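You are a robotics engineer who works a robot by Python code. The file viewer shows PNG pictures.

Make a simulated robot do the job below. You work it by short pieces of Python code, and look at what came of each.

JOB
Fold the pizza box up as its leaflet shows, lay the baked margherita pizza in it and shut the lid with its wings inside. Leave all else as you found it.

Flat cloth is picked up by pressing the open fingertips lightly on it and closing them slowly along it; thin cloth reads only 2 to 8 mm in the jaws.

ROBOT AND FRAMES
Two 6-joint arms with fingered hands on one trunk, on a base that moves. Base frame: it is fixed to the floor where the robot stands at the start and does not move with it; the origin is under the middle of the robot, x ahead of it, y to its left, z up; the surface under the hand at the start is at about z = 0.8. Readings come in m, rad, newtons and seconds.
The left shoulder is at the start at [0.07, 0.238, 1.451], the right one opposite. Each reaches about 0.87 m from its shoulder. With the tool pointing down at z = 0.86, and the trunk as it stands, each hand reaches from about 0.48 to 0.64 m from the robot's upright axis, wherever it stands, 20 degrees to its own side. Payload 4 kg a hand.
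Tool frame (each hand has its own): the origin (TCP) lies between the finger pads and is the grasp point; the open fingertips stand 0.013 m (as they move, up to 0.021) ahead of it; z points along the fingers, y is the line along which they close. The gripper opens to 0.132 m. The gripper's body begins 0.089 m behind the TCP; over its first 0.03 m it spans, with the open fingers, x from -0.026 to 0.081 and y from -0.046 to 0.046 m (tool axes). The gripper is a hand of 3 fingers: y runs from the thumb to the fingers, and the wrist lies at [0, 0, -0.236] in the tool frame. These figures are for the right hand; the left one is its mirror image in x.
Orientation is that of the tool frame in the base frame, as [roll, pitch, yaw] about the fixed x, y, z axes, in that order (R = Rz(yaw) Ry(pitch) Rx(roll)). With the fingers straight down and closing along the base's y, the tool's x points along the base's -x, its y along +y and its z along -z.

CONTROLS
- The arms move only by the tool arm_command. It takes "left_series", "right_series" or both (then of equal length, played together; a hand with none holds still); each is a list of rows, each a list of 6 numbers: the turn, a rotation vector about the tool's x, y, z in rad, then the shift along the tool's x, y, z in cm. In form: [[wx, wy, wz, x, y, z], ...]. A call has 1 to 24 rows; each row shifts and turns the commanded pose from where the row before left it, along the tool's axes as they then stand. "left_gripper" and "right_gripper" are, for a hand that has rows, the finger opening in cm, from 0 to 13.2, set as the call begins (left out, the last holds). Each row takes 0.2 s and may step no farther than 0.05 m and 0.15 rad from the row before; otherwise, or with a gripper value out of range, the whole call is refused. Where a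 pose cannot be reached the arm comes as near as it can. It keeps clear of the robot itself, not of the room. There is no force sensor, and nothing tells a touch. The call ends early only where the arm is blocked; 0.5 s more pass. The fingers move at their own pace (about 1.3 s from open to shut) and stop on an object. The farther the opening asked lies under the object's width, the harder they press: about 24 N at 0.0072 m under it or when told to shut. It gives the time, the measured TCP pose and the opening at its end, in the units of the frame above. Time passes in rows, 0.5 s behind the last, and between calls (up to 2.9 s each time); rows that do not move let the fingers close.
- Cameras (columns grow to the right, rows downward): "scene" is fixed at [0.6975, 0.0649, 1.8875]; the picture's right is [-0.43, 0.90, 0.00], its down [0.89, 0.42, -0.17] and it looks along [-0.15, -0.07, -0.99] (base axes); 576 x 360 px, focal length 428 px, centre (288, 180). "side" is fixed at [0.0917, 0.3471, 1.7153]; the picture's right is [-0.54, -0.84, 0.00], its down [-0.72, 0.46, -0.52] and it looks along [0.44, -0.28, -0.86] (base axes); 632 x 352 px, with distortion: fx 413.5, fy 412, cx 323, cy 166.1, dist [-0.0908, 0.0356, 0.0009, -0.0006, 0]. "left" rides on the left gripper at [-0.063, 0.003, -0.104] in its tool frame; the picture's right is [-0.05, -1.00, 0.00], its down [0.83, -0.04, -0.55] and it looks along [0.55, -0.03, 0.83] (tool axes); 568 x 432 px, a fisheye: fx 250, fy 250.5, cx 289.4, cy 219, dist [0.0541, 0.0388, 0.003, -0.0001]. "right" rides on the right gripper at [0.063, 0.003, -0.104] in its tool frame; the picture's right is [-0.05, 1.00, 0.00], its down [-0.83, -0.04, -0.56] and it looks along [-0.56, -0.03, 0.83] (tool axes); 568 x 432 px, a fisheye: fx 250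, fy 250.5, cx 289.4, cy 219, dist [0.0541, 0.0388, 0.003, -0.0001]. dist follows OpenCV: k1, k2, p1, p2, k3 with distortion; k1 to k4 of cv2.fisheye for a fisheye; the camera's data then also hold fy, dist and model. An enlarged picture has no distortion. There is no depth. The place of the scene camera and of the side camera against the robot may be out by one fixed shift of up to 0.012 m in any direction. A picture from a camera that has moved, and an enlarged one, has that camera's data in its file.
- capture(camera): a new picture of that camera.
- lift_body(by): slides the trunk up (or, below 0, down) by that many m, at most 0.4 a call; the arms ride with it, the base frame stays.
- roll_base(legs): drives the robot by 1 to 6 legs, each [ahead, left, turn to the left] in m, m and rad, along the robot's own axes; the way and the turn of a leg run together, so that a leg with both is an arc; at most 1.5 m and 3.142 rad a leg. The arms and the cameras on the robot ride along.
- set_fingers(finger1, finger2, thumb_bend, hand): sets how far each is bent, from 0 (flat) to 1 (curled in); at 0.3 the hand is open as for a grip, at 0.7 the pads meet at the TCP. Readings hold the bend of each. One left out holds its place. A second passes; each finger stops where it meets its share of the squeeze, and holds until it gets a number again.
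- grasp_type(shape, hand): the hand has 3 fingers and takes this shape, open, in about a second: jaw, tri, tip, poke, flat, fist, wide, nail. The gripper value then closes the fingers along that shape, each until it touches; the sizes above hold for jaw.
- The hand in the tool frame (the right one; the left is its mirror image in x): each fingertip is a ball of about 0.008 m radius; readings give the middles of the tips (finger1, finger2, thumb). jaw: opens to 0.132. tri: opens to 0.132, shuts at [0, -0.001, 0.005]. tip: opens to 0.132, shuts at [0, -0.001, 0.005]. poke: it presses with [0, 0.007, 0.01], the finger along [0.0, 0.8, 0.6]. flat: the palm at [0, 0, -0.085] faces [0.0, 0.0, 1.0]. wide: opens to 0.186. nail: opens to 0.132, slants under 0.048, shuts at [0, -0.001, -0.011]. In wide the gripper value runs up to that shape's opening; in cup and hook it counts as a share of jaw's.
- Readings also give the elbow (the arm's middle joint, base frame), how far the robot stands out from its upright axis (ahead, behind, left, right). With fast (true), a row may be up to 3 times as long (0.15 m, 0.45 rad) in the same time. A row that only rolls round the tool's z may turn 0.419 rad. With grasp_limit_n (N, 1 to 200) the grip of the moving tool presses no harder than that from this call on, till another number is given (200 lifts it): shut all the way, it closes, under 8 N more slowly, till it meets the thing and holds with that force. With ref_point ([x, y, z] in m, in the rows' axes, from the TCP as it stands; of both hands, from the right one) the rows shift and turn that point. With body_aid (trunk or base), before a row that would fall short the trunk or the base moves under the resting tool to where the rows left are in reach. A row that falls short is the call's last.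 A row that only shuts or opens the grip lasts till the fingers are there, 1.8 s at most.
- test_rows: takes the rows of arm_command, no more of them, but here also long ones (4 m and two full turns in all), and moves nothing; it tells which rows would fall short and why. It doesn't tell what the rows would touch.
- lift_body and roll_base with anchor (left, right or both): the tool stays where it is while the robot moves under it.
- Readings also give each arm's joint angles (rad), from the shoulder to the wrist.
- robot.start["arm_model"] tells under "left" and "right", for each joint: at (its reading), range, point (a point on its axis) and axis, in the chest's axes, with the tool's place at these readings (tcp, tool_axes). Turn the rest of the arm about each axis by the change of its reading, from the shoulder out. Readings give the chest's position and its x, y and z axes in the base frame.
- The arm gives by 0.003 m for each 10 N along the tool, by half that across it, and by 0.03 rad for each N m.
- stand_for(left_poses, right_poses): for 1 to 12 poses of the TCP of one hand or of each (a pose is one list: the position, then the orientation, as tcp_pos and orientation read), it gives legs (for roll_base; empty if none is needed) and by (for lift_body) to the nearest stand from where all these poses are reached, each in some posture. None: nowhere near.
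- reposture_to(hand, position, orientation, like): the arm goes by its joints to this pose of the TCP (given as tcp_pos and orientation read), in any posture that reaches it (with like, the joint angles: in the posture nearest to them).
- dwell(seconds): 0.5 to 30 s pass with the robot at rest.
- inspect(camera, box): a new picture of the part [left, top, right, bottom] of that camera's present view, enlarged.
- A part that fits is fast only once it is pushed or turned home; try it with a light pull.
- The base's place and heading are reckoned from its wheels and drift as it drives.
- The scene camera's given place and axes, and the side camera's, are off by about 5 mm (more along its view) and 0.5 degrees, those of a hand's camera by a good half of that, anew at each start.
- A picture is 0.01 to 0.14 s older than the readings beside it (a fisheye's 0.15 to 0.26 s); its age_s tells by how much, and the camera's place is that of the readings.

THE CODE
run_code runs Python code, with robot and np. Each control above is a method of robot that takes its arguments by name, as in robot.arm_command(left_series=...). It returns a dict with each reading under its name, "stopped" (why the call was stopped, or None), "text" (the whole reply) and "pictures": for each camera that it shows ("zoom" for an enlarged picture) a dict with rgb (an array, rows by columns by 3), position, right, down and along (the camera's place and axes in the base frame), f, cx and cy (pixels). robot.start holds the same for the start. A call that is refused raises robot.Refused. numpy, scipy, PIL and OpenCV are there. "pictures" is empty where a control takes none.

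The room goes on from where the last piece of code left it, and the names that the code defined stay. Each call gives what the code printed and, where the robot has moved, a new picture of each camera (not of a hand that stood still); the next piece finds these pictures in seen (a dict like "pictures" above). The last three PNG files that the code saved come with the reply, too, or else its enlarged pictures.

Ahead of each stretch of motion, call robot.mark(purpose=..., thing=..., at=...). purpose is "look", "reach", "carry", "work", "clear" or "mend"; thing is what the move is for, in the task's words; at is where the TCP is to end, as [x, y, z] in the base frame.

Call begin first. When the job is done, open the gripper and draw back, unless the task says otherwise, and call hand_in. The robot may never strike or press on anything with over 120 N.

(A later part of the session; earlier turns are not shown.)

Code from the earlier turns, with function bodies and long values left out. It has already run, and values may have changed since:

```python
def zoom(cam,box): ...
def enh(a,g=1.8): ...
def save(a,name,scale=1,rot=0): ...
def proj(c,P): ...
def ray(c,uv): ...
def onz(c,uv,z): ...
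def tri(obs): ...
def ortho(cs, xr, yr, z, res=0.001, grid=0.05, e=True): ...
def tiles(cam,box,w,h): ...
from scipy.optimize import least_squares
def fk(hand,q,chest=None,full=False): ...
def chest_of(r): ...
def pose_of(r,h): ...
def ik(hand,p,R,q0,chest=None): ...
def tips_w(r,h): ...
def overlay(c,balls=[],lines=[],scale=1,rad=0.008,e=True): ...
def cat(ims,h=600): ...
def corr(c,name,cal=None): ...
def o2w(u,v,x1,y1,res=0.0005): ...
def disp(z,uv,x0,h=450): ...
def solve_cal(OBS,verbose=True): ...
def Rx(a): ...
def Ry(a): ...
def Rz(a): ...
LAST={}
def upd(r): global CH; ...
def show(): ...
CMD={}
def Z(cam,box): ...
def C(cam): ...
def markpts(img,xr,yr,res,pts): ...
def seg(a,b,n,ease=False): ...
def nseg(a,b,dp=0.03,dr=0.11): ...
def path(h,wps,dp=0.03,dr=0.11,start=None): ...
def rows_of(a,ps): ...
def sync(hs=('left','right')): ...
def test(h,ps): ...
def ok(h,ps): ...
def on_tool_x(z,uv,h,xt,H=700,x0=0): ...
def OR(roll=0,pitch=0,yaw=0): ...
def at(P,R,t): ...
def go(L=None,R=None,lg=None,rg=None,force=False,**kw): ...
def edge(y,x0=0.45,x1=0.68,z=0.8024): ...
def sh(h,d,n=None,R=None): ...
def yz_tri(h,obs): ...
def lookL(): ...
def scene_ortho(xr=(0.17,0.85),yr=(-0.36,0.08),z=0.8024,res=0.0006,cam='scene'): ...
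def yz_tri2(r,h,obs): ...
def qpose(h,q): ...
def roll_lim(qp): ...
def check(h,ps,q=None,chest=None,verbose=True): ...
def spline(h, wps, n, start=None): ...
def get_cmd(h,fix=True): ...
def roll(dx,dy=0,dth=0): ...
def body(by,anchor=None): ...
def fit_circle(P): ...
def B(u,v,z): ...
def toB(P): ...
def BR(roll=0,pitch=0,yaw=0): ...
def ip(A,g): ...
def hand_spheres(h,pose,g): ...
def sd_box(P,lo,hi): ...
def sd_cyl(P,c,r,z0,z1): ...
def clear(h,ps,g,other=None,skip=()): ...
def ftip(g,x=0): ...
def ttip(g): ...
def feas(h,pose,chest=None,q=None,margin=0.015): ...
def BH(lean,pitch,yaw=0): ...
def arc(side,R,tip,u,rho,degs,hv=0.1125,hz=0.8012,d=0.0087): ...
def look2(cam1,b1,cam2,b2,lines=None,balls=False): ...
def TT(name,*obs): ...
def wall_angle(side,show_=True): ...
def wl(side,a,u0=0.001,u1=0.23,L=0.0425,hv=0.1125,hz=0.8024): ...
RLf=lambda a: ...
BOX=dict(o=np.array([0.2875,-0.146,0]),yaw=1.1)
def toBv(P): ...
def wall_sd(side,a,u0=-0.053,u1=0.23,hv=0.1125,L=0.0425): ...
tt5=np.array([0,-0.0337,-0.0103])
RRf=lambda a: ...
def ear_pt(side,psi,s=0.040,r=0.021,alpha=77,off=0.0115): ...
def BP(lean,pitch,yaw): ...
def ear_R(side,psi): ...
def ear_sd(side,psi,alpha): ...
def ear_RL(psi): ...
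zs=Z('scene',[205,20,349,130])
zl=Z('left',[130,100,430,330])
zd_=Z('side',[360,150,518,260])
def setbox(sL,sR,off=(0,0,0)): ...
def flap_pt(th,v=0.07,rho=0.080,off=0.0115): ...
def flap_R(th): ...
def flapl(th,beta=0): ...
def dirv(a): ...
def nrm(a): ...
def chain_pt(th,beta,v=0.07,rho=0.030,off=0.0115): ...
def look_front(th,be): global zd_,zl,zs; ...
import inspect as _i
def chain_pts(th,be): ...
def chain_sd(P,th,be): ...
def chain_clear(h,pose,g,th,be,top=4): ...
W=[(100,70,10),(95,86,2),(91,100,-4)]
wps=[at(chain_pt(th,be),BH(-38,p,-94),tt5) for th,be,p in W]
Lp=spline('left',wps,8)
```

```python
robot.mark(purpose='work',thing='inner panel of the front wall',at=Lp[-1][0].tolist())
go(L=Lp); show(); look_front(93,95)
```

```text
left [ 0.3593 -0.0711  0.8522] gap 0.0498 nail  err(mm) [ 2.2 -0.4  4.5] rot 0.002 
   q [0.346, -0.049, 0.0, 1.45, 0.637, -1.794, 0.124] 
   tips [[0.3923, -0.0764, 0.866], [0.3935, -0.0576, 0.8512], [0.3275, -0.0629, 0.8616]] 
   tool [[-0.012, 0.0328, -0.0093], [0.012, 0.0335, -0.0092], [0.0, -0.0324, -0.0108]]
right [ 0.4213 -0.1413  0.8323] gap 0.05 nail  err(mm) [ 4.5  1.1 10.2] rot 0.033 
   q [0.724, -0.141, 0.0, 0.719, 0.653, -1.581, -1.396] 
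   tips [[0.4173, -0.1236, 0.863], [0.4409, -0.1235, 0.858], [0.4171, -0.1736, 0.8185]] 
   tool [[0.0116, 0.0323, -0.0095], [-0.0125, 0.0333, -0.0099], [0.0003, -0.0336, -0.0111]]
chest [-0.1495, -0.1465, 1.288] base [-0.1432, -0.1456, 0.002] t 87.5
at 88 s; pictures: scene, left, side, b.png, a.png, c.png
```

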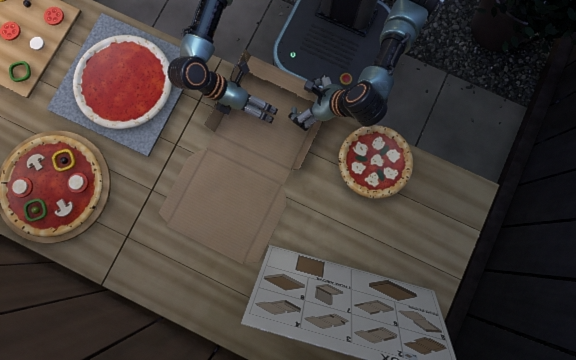

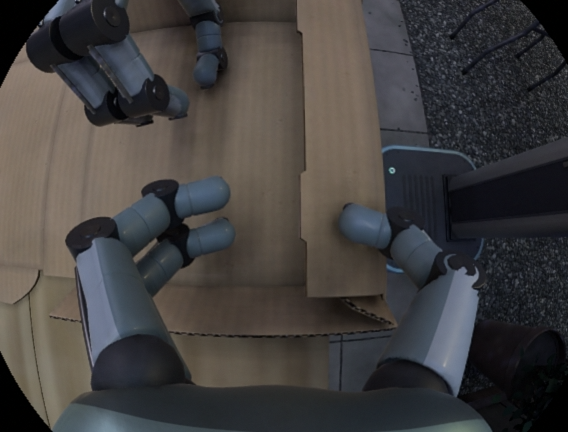

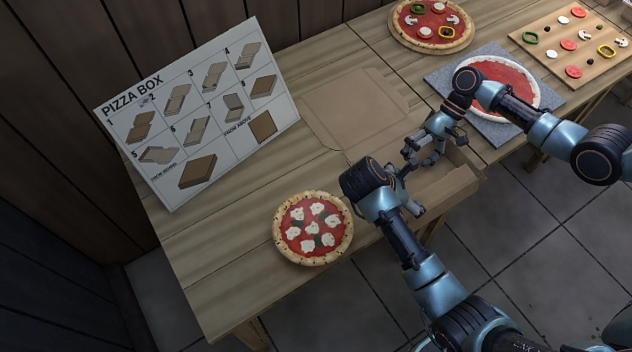

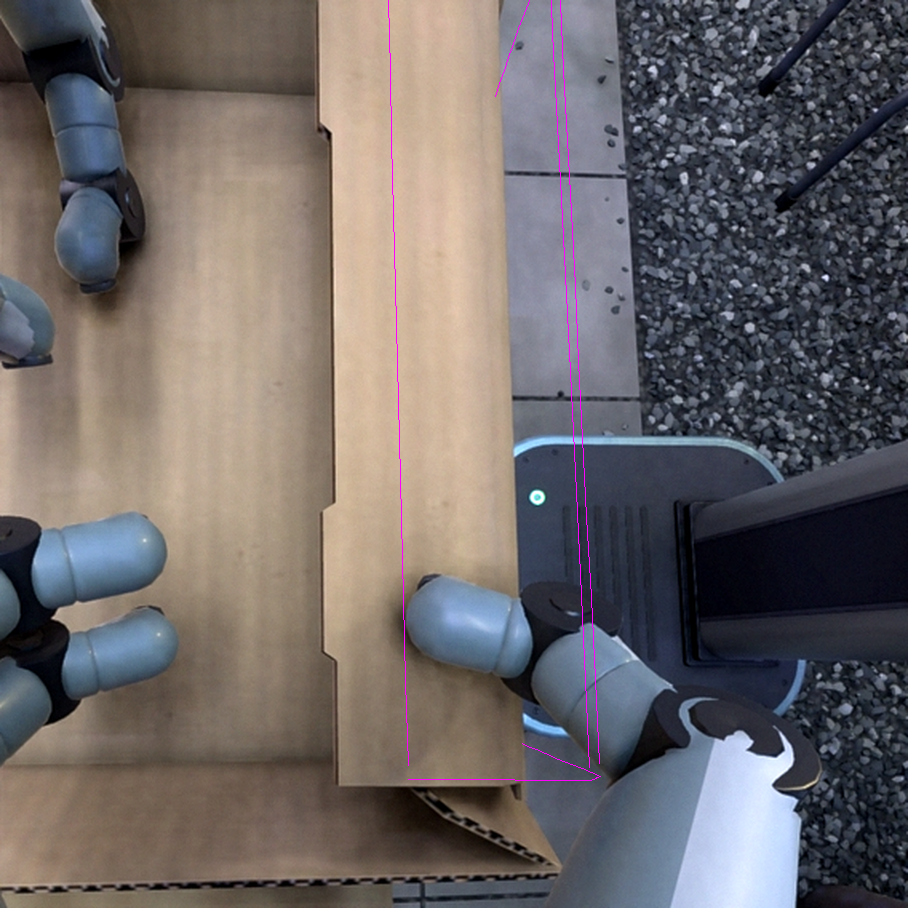

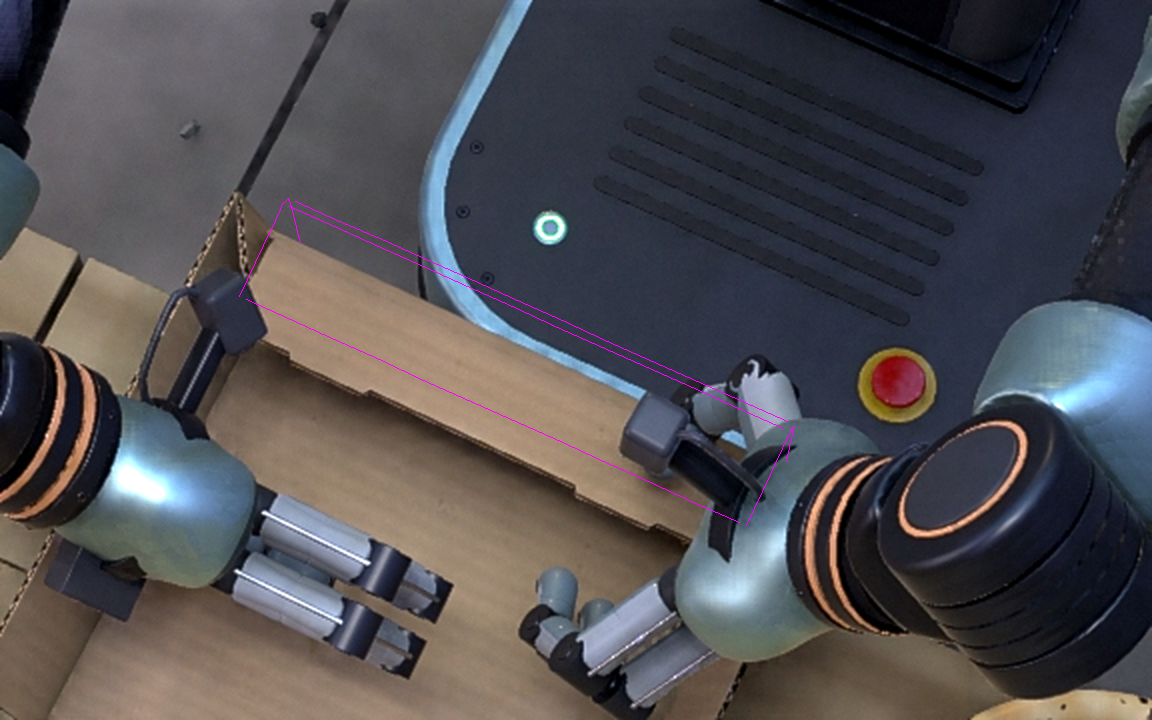

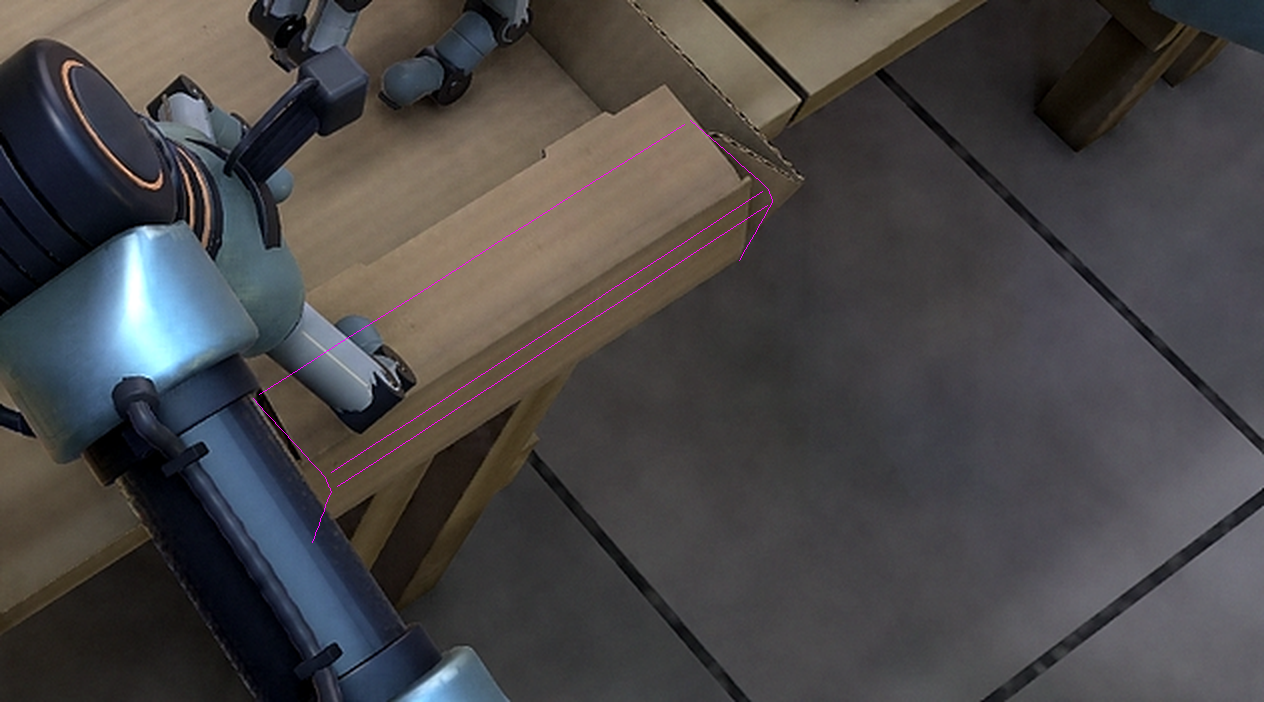

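```python
def fit_chain(obs,x0=(100,70)):
    # obs: (cam, pixel, k index of chain line 1..3, optional v)
    def res(x):
        pts=chain_pts(*x); r=[]
        for c,px,k in obs:
            a=proj(c,B(pts[k][0],0.03,0.8024+pts[k][1])); b=proj(c,B(pts[k][0],-0.03,0.8024+pts[k][1]))
            d=(b-a)/np.linalg.norm(b-a); e=np.array(px)-a
            r.append((d[0]*e[1]-d[1]*e[0])/np.linalg.norm(b-a)*60)
        return r
    s=least_squares(res,x0); print('theta,beta',s.x.round(1),'res mm',np.round(s.fun,1)); return s.x
x=fit_chain([(zl,np.array([336,700])/1.6,3),(zl,np.array([333,400])/1.6,3),(zl,np.array([520,700])/1.6,1),(zl,np.array([505,300])/1.6,1),
 (zs,np.array([470,436])/2,3),(zs,np.array([450,312])/2,1),(zd_,np.array([450,216])/2,3),(zd_,np.array([600,277])/2,1)])
T=tips_w(LAST,'left'); print(toBv(T).round(4))
pts=chain_pts(*x); q=toBv(T)[:,[0,2]]-[0,0.8024]-pts[2]; print('rho,off',np.c_[q@dirv(x.sum()),q@nrm(x.sum())].round(4))
look_front(*x)
```

```text
theta,beta [113.6  60.1] res mm [-1.4 -0.9 -1.  -0.6  1.   1.5 -1.2  3.1]
[[0.1053 0.0559 0.866 ]
 [0.1066 0.0747 0.8512]
 [0.0406 0.0697 0.8616]]
rho,off [[ 0.084   0.0097]
 [ 0.0837 -0.0052]
 [ 0.0192  0.0124]]
at 88 s; pictures: b.png, a.png, c.png
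```

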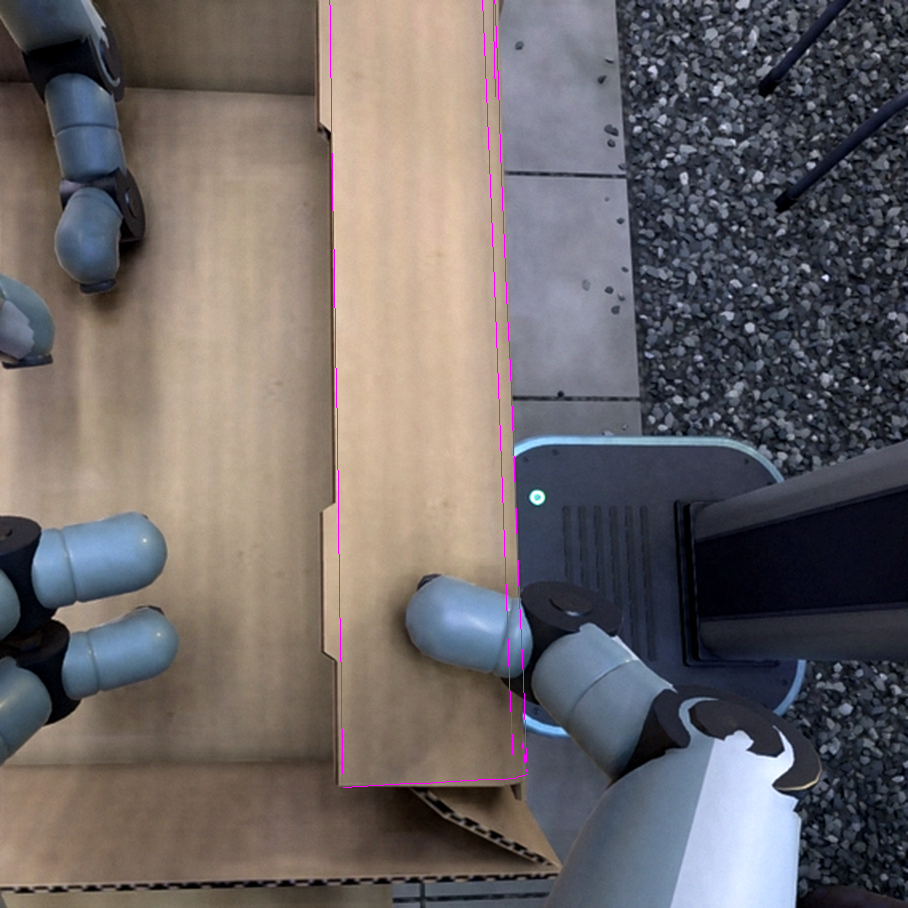

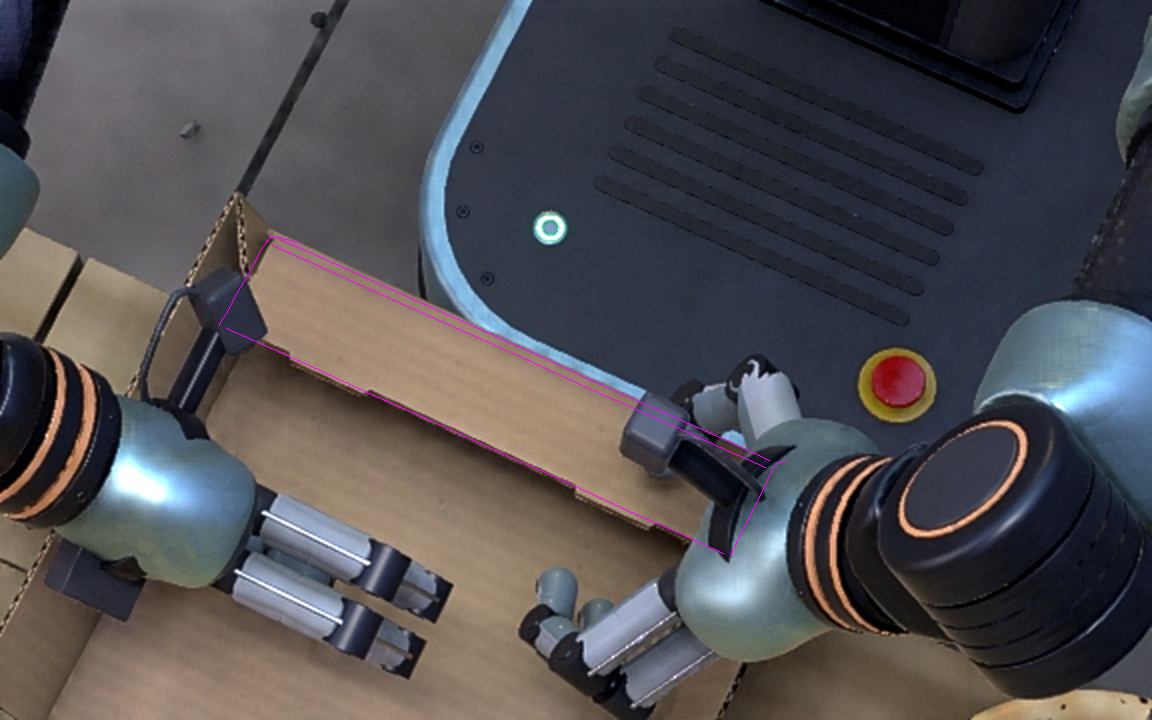

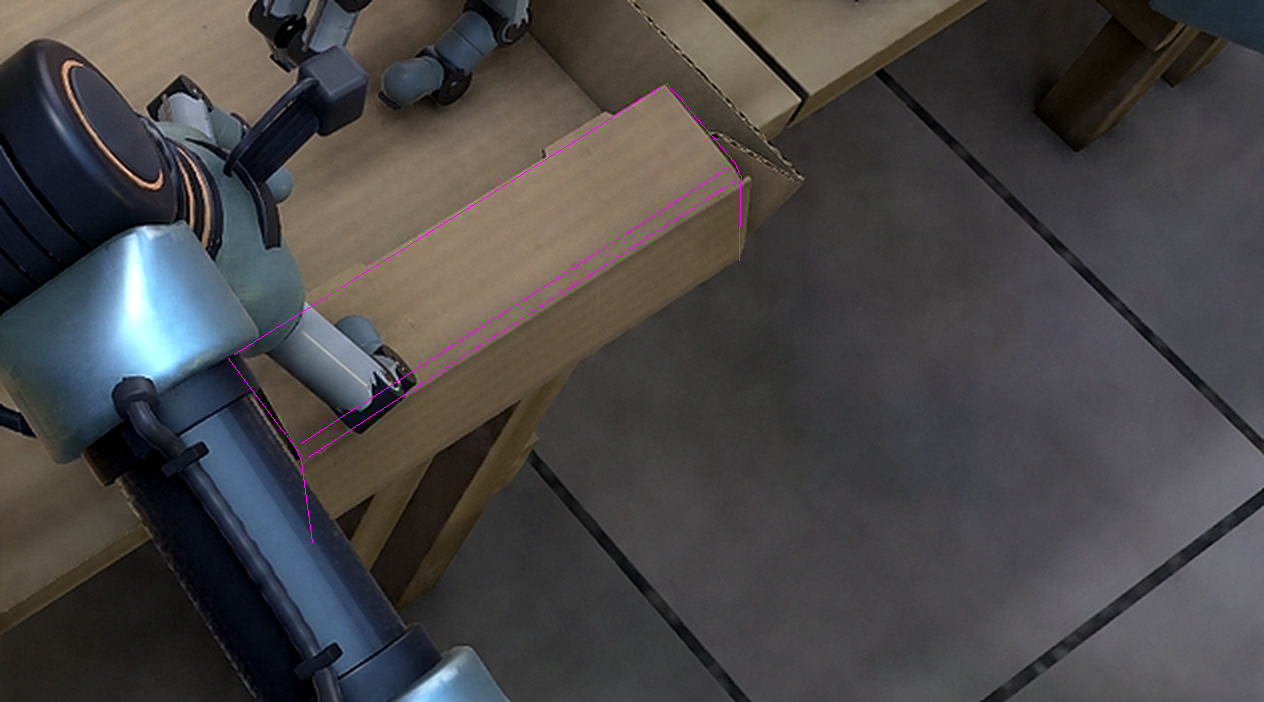

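```python
def panel_co(P,th,be):
    pts=chain_pts(th,be); q=toBv(np.atleast_2d(P))[:,[0,2]]-[0,0.8024]-pts[2]; return np.c_[q@dirv(th+be),q@nrm(th+be)]
def tips_of(h,pose,g):
    return np.array([pose[0]+pose[1]@t for t in (ftip(g,0.012 if h=='right' else -0.012),ftip(g,-0.012 if h=='right' else 0.012),ttip(g))])
def pull_pose(th,be,give=0.003,p0=-7):
    return at(chain_pt(th,be,0.068,0.0225,0.0118-give),BH(-38,180-(th+be)+p0,-94),ttip(1.2))
W=[(111,59),(100,62),(80,78),(60,97),(48,108)]
wps=[pull_pose(*w) for w in W]
for w,s in zip(wps,W): print(s,panel_co(tips_of('left',w,1.2),*s).round(4).tolist(),w[0].round(4)); chain_clear('left',w,1.2,*s,top=6)
Lp=path('left',[(*wps[0],2)])+spline('left',wps[1:],9,start=wps[0]); check('left',Lp); clear('left',Lp,1.2,([pose_of(LAST,'right')],5),skip=('flap',))
```

```text
(111, 59) [[0.0515, 0.013], [0.0514, -0.0019], [0.0225, 0.0088]] [ 0.3437 -0.0728  0.8527]
th 111 be 59: ['th_0#0/I -2.4', 'th_0#1/I 0.2', 'f2_0#0/I 1.8', 'th_0#2/I 3.0', 'th_1#0/I 5.6', 'f1_0#0/I 7.8']
(100, 62) [[0.0515, 0.013], [0.0514, -0.0019], [0.0225, 0.0088]] [ 0.3338 -0.0729  0.8607]
th 100 be 62: ['th_0#0/I -2.4', 'th_0#1/I 0.2', 'f2_0#0/I 1.8', 'th_0#2/I 3.0', 'th_1#0/I 5.6', 'f1_0#0/I 7.8']
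(80, 78) [[0.0515, 0.013], [0.0514, -0.0019], [0.0225, 0.0088]] [ 0.3163 -0.073   0.8639]
th 80 be 78: ['th_0#0/I -2.4', 'th_0#1/I 0.2', 'f2_0#0/I 1.8', 'th_0#2/I 3.0', 'th_1#0/I 5.6', 'f1_0#0/I 7.8']
(60, 97) [[0.0515, 0.013], [0.0514, -0.0019], [0.0225, 0.0088]] [ 0.3004 -0.0731  0.8595]
th 60 be 97: ['th_0#0/I -2.4', 'th_0#1/I 0.2', 'f2_0#0/I 1.8', 'th_0#2/I 3.0', 'th_1#0/I 5.6', 'f1_0#0/I 7.8']
(48, 108) [[0.0515, 0.013], [0.0514, -0.0019], [0.0225, 0.0088]] [ 0.292  -0.0731  0.8548]
th 48 be 108: ['th_0#0/I -2.4', 'th_0#1/I 0.2', 'f2_0#0/I 1.8', 'th_0#2/I 3.0', 'th_1#0/I 5.6', 'f1_0#0/I 7.8']
left n 11 jmargin 0.25 body 0.075 elbow 1.51 err 0.0000 jump 0.08 bad [] q [-0.06 -0.08  0.    1.93  0.58 -1.59 -0.09]
left clear: {'table': '44mm@0 f2_0', 'wallL': '34mm@0 f2_1', 'earL': '-3mm@10 th_0', 'hand': '43mm@0 f1_1'}
at 88 s; pictures: none, as the robot has not moved
```

```python
Lp=path('left',[(*wps[0],2)])+spline('left',wps[1:3],5,start=wps[0])
robot.mark(purpose='work',thing='inner panel of the front wall',at=Lp[-1][0].tolist())
go(L=Lp,lg=1.2); show(); look_front(80,78); print(panel_co(tips_w(LAST,'left'),80,78).round(4))
```

```text
left [ 0.3174 -0.0728  0.8675] gap 0.0089 nail  err(mm) [1.1 0.2 3.6] rot 0.007 
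   q [0.033, -0.084, 0.0, 1.876, 0.579, -1.642, -0.047] 
   tips [[0.3202, -0.0737, 0.8875], [0.3314, -0.0579, 0.8719], [0.3031, -0.0631, 0.8753]] 
   tool [[-0.0115, 0.0088, -0.0141], [0.0124, 0.0139, -0.0095], [-0.0001, -0.0117, -0.0149]]
right [ 0.4212 -0.1414  0.8323] gap 0.05 nail  err(mm) [ 4.4  1.  10.2] rot 0.031 
   q [0.726, -0.141, 0.0, 0.717, 0.653, -1.58, -1.4] 
   tips [[0.4171, -0.1238, 0.863], [0.4407, -0.1236, 0.8581], [0.4171, -0.1737, 0.8184]] 
   tool [[0.0116, 0.0323, -0.0095], [-0.0125, 0.0333, -0.0099], [0.0003, -0.0336, -0.0111]]
chest [-0.1497, -0.1464, 1.2879] base [-0.1432, -0.1456, 0.002] t 89.5
[[ 0.0487  0.0187]
 [ 0.0533 -0.0001]
 [ 0.0283  0.0137]]
at 90 s; pictures: scene, left, side, b.png, a.png, c.png
```

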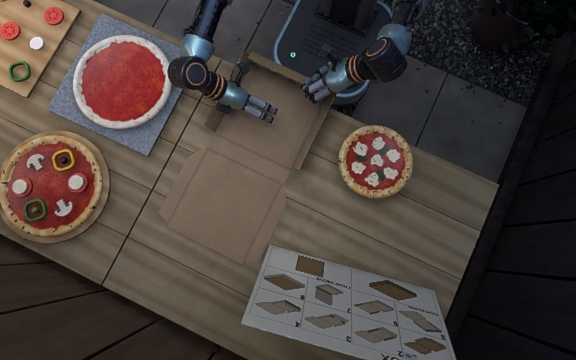

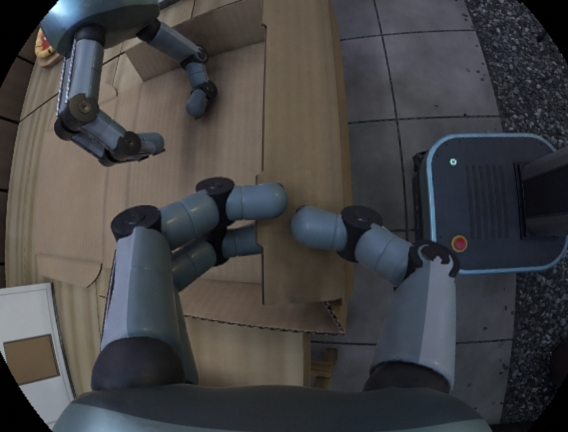

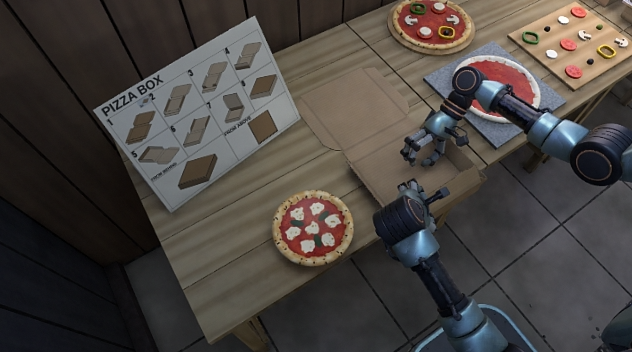

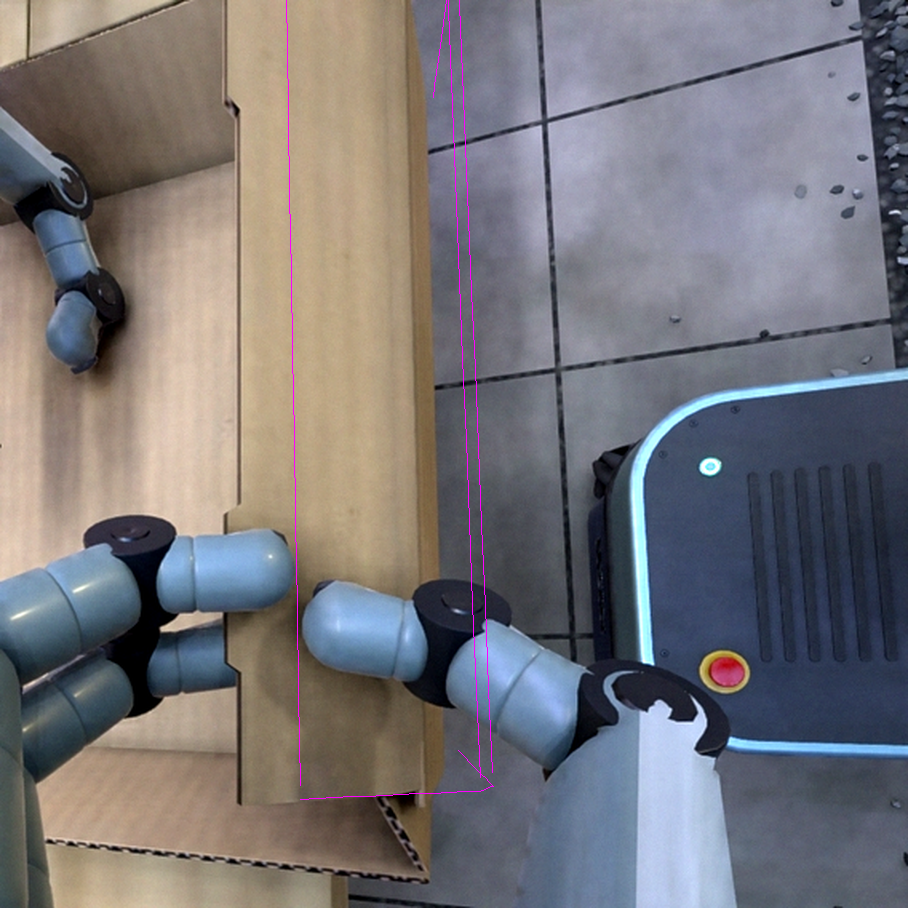

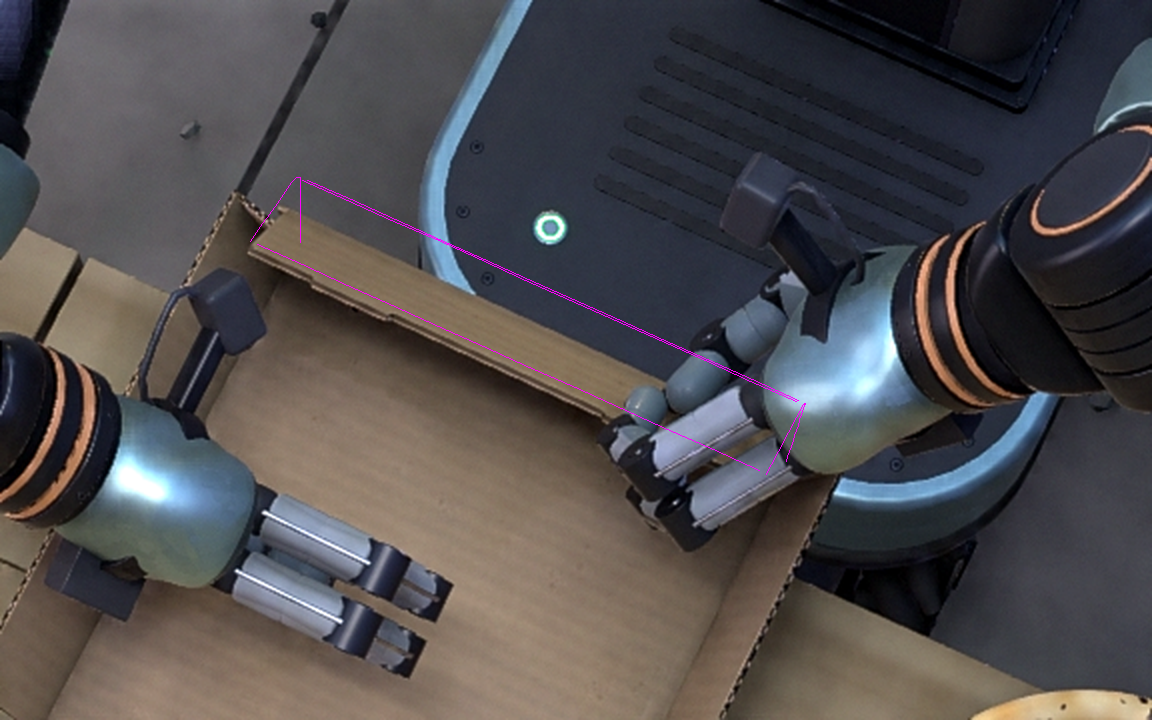

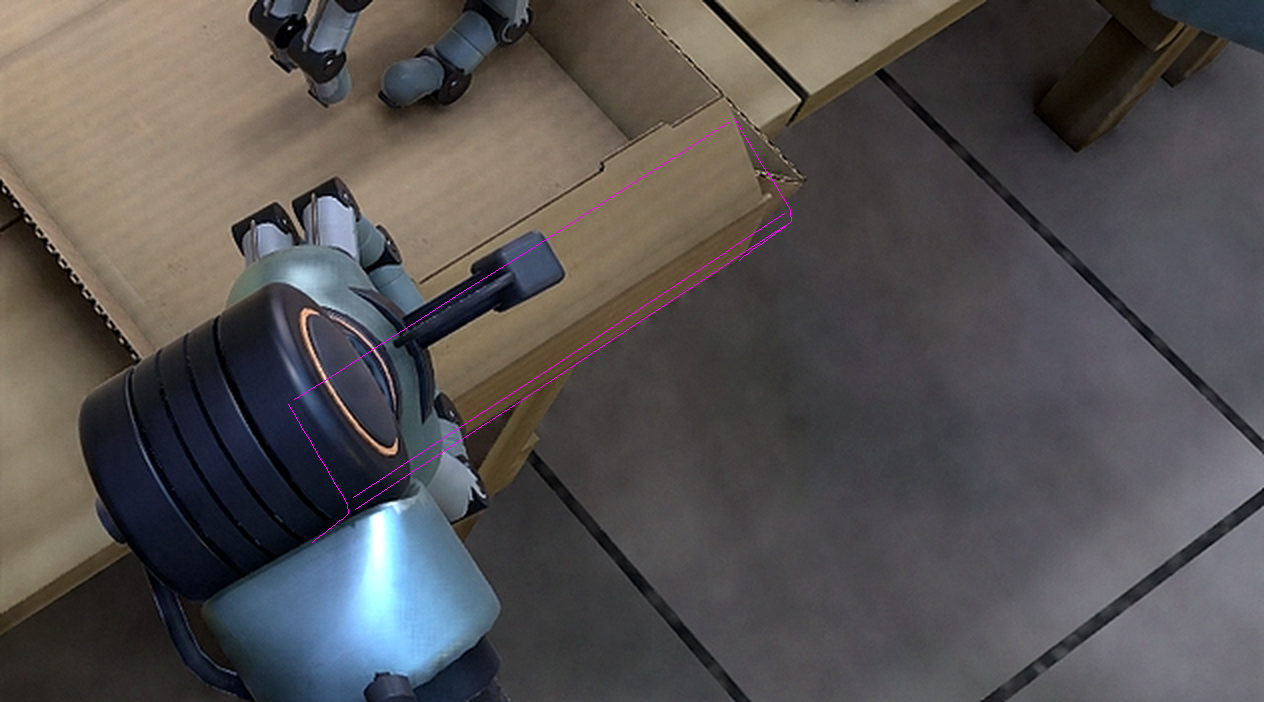

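```python
x=fit_chain([(zl,np.array([241,740])/1.6,3),(zl,np.array([240,400])/1.6,3),(zl,np.array([438,700])/1.6,1),(zl,np.array([428,300])/1.6,1),
 (zs,np.array([500,368])/2,3),(zs,np.array([450,287])/2,1),(zd_,np.array([520,222])/2,3),(zd_,np.array([600,296])/2,1)],(96,42))
T=tips_w(LAST,'left'); print(toBv(T).round(4)); print(panel_co(T,*x).round(4))
cr=C('right'); save(overlay(cr,T,flapl(*x),2),'a.png')
uv=proj(cr,T.mean(0)); print(uv)
save(overlay(zl,T,flapl(*x),1.6),'b.png')
print({k:LAST[k] for k in LAST if 'bend' in k})
```

```text
theta,beta [97.6 45.9] res mm [-1.2 -0.6  2.3  3.4  0.3 -2.4  0.6 -2.8]
[[0.0332 0.059  0.8875]
 [0.0446 0.0747 0.8719]
 [0.0162 0.0696 0.8753]]
[[ 0.0405  0.0139]
 [ 0.0403 -0.0053]
 [ 0.0196  0.0143]]
[411.214  -32.7953]
{'left_bend': [0.75, 0.72, 0.93], 'right_bend': [0.58, 0.58, 0.42]}
at 90 s; pictures: a.png, b.png
```

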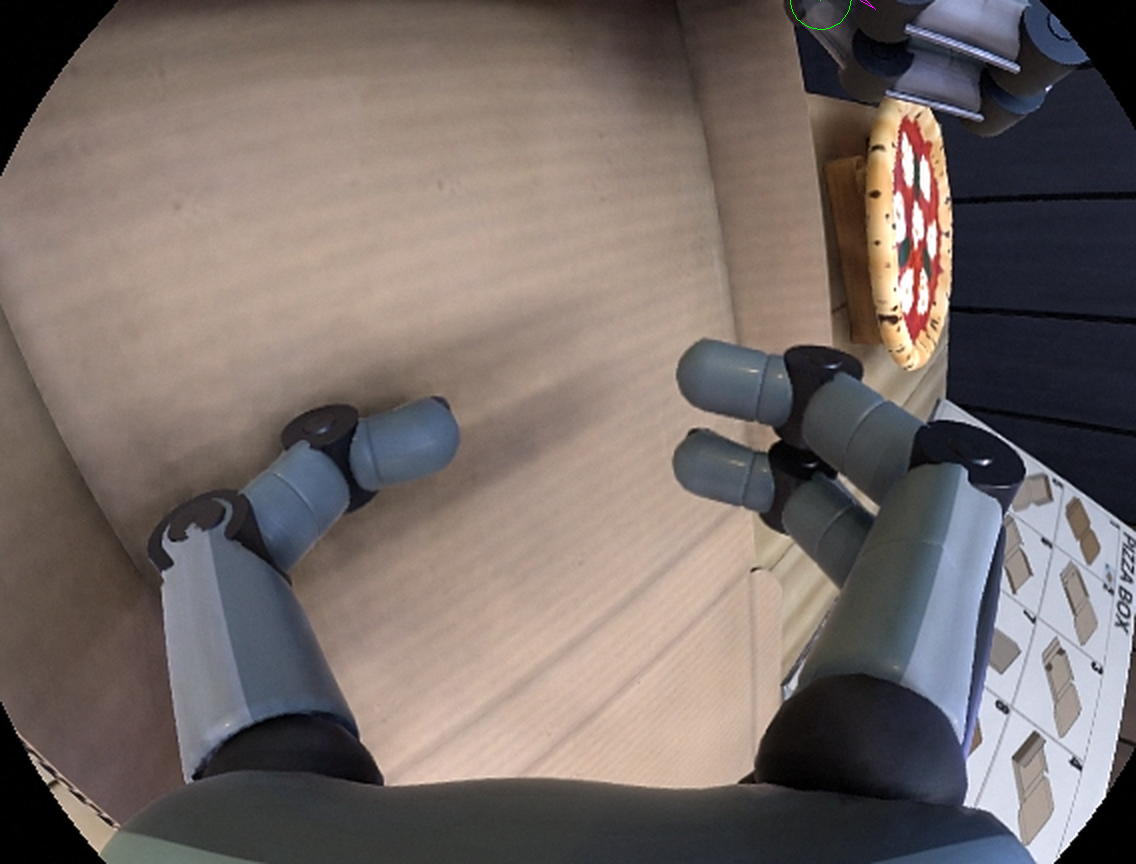

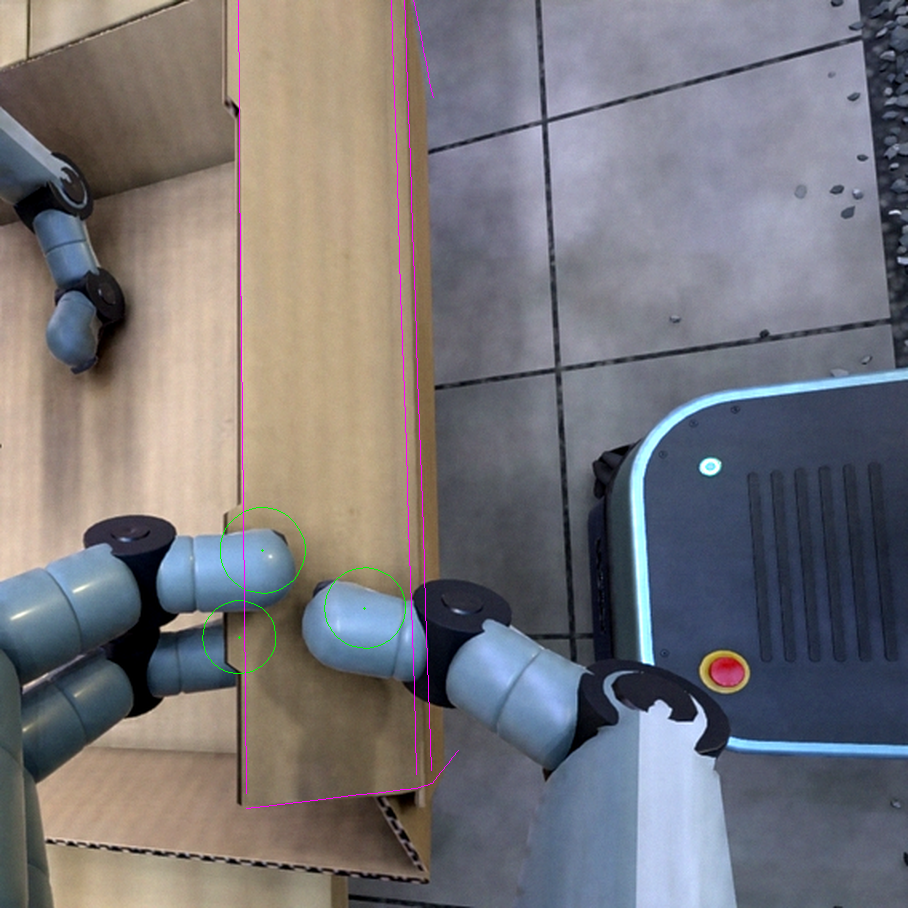

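```python
p,R=pose_of(LAST,'left'); E=chain_pt(*x,0.067,0.0435,0.0012); G=R.T@(E-p); print('edge in tool',G.round(4))
pc,Rc=CMD['left']; print('edge in cmd',(Rc.T@(E-pc)).round(4))
GV=np.array([0,0.0215,-0.0155])
def grip_pose(th,be,p0=-23,give=0.002):
    return at(chain_pt(th,be,0.067,0.0435,0.0012-give),BH(-38,180-(th+be)+p0,-94),GV)
W=[(90,58),(84,76),(84,92)]
wps=[grip_pose(*w) for w in W]
for w,s in zip(wps,W): print(s,panel_co(tips_of('left',w,1.2),*s).round(4).tolist(),w[0].round(4)); chain_clear('left',w,1.2,*s,top=8)
Lp=spline('left',wps,9); check('left',Lp); clear('left',Lp,1.2,([pose_of(LAST,'right')],5),skip=('flap',))
```

```text
edge in tool [ 0.0019  0.0152 -0.0105]
edge in cmd [ 0.0001  0.0173 -0.0132]
(90, 58) [[0.0374, 0.0055], [0.0331, -0.0087], [0.0083, 0.0095]] [ 0.308  -0.0741  0.8587]
th 90 be 58: ['f1_0#0/I -3.7', 'f1_0#1/I -2.7', 'th_0#0/I -1.8', 'f2_0#1/I -0.9', 'f2_0#0/I -0.5', 'f2_0#2/I 1.2', 'th_0#1/I 2.4', 'f1_0#2/I 2.6']
(84, 76) [[0.0374, 0.0055], [0.0331, -0.0087], [0.0083, 0.0095]] [ 0.3045 -0.0741  0.8544]
th 84 be 76: ['f1_0#0/I -3.7', 'f1_0#1/I -2.7', 'th_0#0/I -1.8', 'f2_0#1/I -0.9', 'f2_0#0/I -0.5', 'f2_0#2/I 1.2', 'th_0#1/I 2.4', 'f1_0#2/I 2.6']
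(84, 92) [[0.0374, 0.0055], [0.0331, -0.0087], [0.0083, 0.0095]] [ 0.305  -0.0741  0.8485]
th 84 be 92: ['f1_0#0/I -3.7', 'f1_0#1/I -2.7', 'th_0#0/I -1.8', 'f2_0#1/I -0.9', 'f2_0#0/I -0.5', 'f2_0#2/I 1.2', 'th_0#1/I 2.4', 'f1_0#2/I 2.6']
left n 9 jmargin 0.04 body 0.081 elbow 1.42 err 0.0000 jump 0.07 bad [] q [ 0.33 -0.05  0.    1.42  0.68 -1.96  0.28]
left clear: {'table': '38mm@8 f2_0', 'wallL': '23mm@8 f2_2', 'earL': '5mm@1 th_1'}
at 90 s; pictures: none, as the robot has not moved
```

```python
W=[(89,58),(83,72),(82,88)]
wps=[grip_pose(*w,p0=-25) for w in W]
Lp=spline('left',wps,8); check('left',Lp)
robot.mark(purpose='work',thing='inner panel of the front wall',at=Lp[-1][0].tolist())
go(L=Lp); show(); look_front(85,82); print(panel_co(tips_w(LAST,'left'),85,82).round(4))
```

```text
left n 8 jmargin 0.06 body 0.081 elbow 1.50 err 0.0000 jump 0.06 bad [] q [ 0.29 -0.05  0.    1.5   0.67 -1.94  0.25]
left [ 0.3071 -0.0733  0.8564] gap 0.0127 nail  err(mm) [4.  0.8 5. ] rot 0.017 
   q [0.283, -0.054, 0.0, 1.529, 0.679, -1.944, 0.255] 
   tips [[0.3206, -0.0759, 0.8707], [0.3237, -0.0583, 0.8525], [0.2945, -0.0653, 0.8686]] 
   tool [[-0.0121, 0.0105, -0.0118], [0.0127, 0.0163, -0.0095], [-0.0002, -0.0152, -0.0119]]
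right [ 0.4214 -0.1414  0.8322] gap 0.05 nail  err(mm) [ 4.6  1.  10.1] rot 0.034 
   q [0.723, -0.141, 0.0, 0.721, 0.651, -1.581, -1.396] 
   tips [[0.4174, -0.1237, 0.8628], [0.441, -0.1235, 0.8579], [0.4172, -0.1737, 0.8185]] 
   tool [[0.0116, 0.0323, -0.0095], [-0.0125, 0.0333, -0.0099], [0.0003, -0.0336, -0.0111]]
chest [-0.1492, -0.146, 1.288] base [-0.1433, -0.1456, 0.002] t 91.8
[[ 0.0374  0.0105]
 [ 0.0364 -0.008 ]
 [ 0.0115  0.0143]]
at 92 s; pictures: scene, left, side, b.png, a.png, c.png
```

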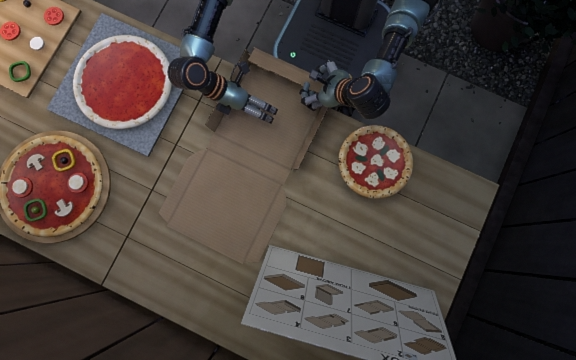

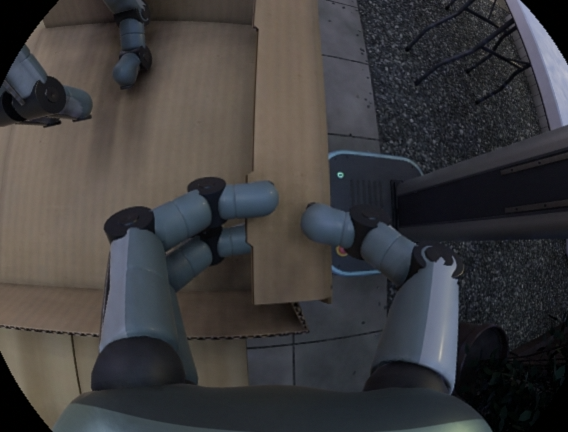

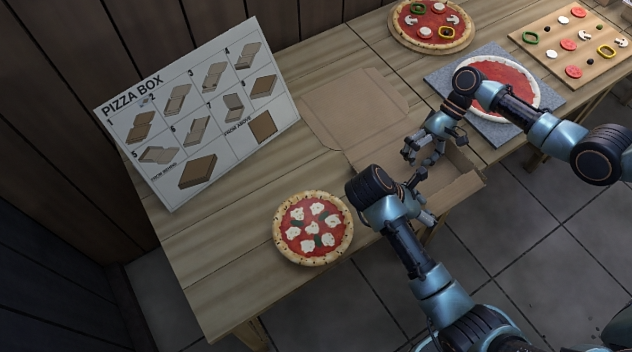

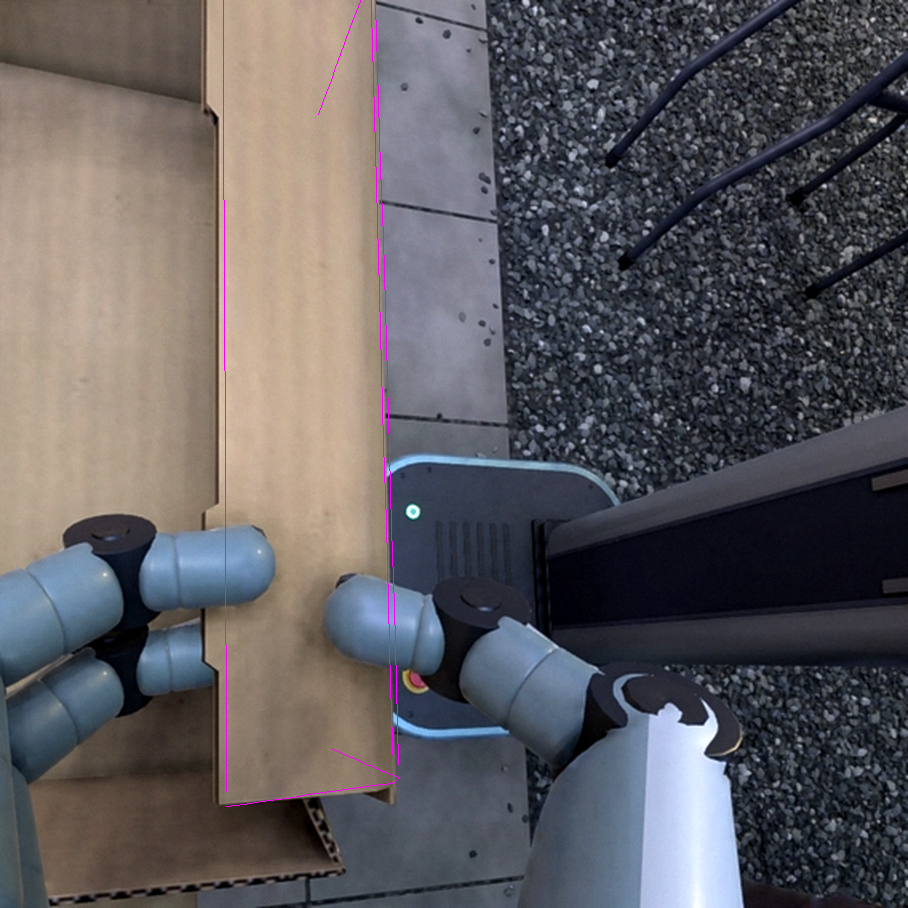

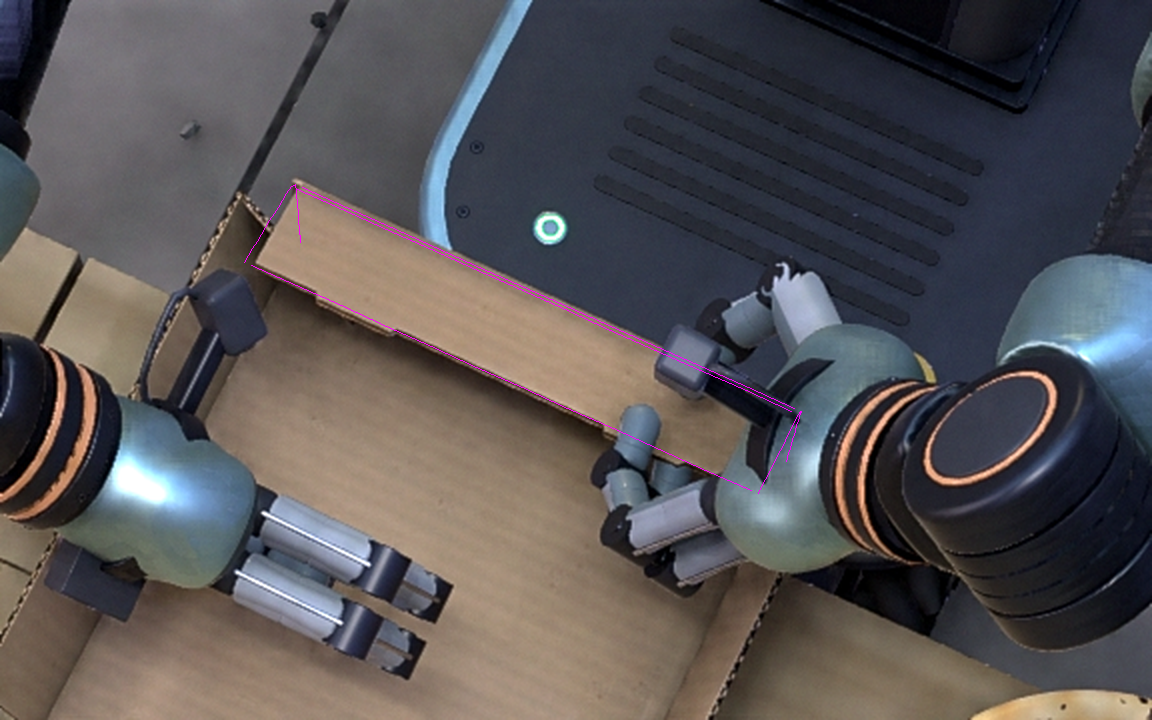

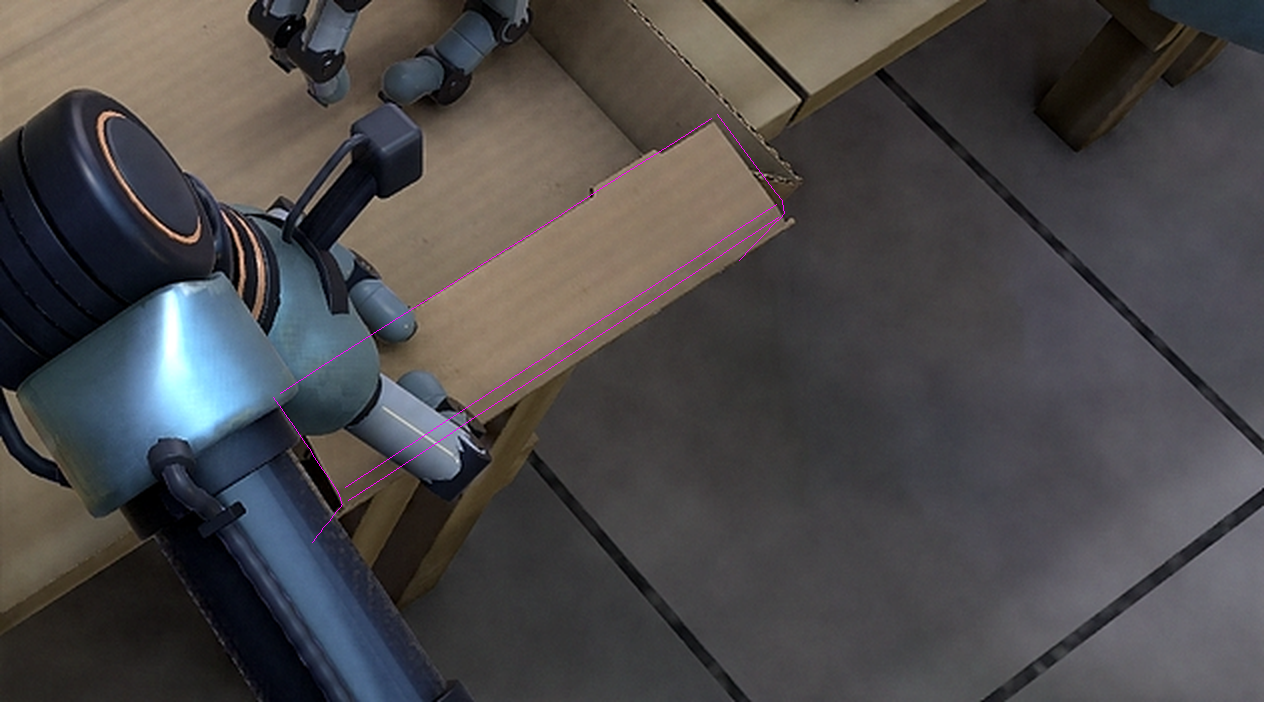

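```python
W=[(66,99),(52,110),(42,118)]
wps=[grip_pose(*w,p0=-25) for w in W]
Lp=spline('left',wps,7); check('left',Lp); clear('left',Lp,1.2,([pose_of(LAST,'right')],5),skip=('flap','earL'))
robot.mark(purpose='work',thing='inner panel of the front wall',at=Lp[-1][0].tolist())
go(L=Lp); show(); look_front(46,110); print(panel_co(tips_w(LAST,'left'),46,110).round(4))
```

```text
left n 7 jmargin 0.07 body 0.087 elbow 1.54 err 0.0000 jump 0.04 bad [] q [ 0.09 -0.07  0.    1.74  0.62 -1.85  0.15]
left clear: {'table': '43mm@0 f2_0', 'wallL': '28mm@6 f2_2'}
left [ 0.277  -0.0743  0.8504] gap 0.0128 nail  err(mm) [3.7 0.  9.1] rot 0.031 
   q [0.091, -0.065, 0.0, 1.77, 0.646, -1.855, 0.147] 
   tips [[0.2887, -0.0762, 0.868], [0.2942, -0.0597, 0.8503], [0.2624, -0.0661, 0.86]] 
   tool [[-0.0122, 0.0115, -0.013], [0.0119, 0.0163, -0.01], [-0.0002, -0.0152, -0.0119]]
right [ 0.421  -0.1415  0.8324] gap 0.05 nail  err(mm) [ 4.2  0.9 10.3] rot 0.032 
   q [0.726, -0.14, 0.0, 0.714, 0.654, -1.578, -1.405] 
   tips [[0.4168, -0.1239, 0.8631], [0.4405, -0.1237, 0.8582], [0.4169, -0.1738, 0.8186]] 
   tool [[0.0116, 0.0323, -0.0095], [-0.0125, 0.0333, -0.0099], [0.0003, -0.0336, -0.0111]]
chest [-0.15, -0.1461, 1.2873] base [-0.1433, -0.1456, 0.002] t 93.7
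[[ 0.0403  0.012 ]
 [ 0.0381 -0.0064]
 [ 0.013   0.0154]]
at 94 s; pictures: scene, left, side, b.png, a.png, c.png
```

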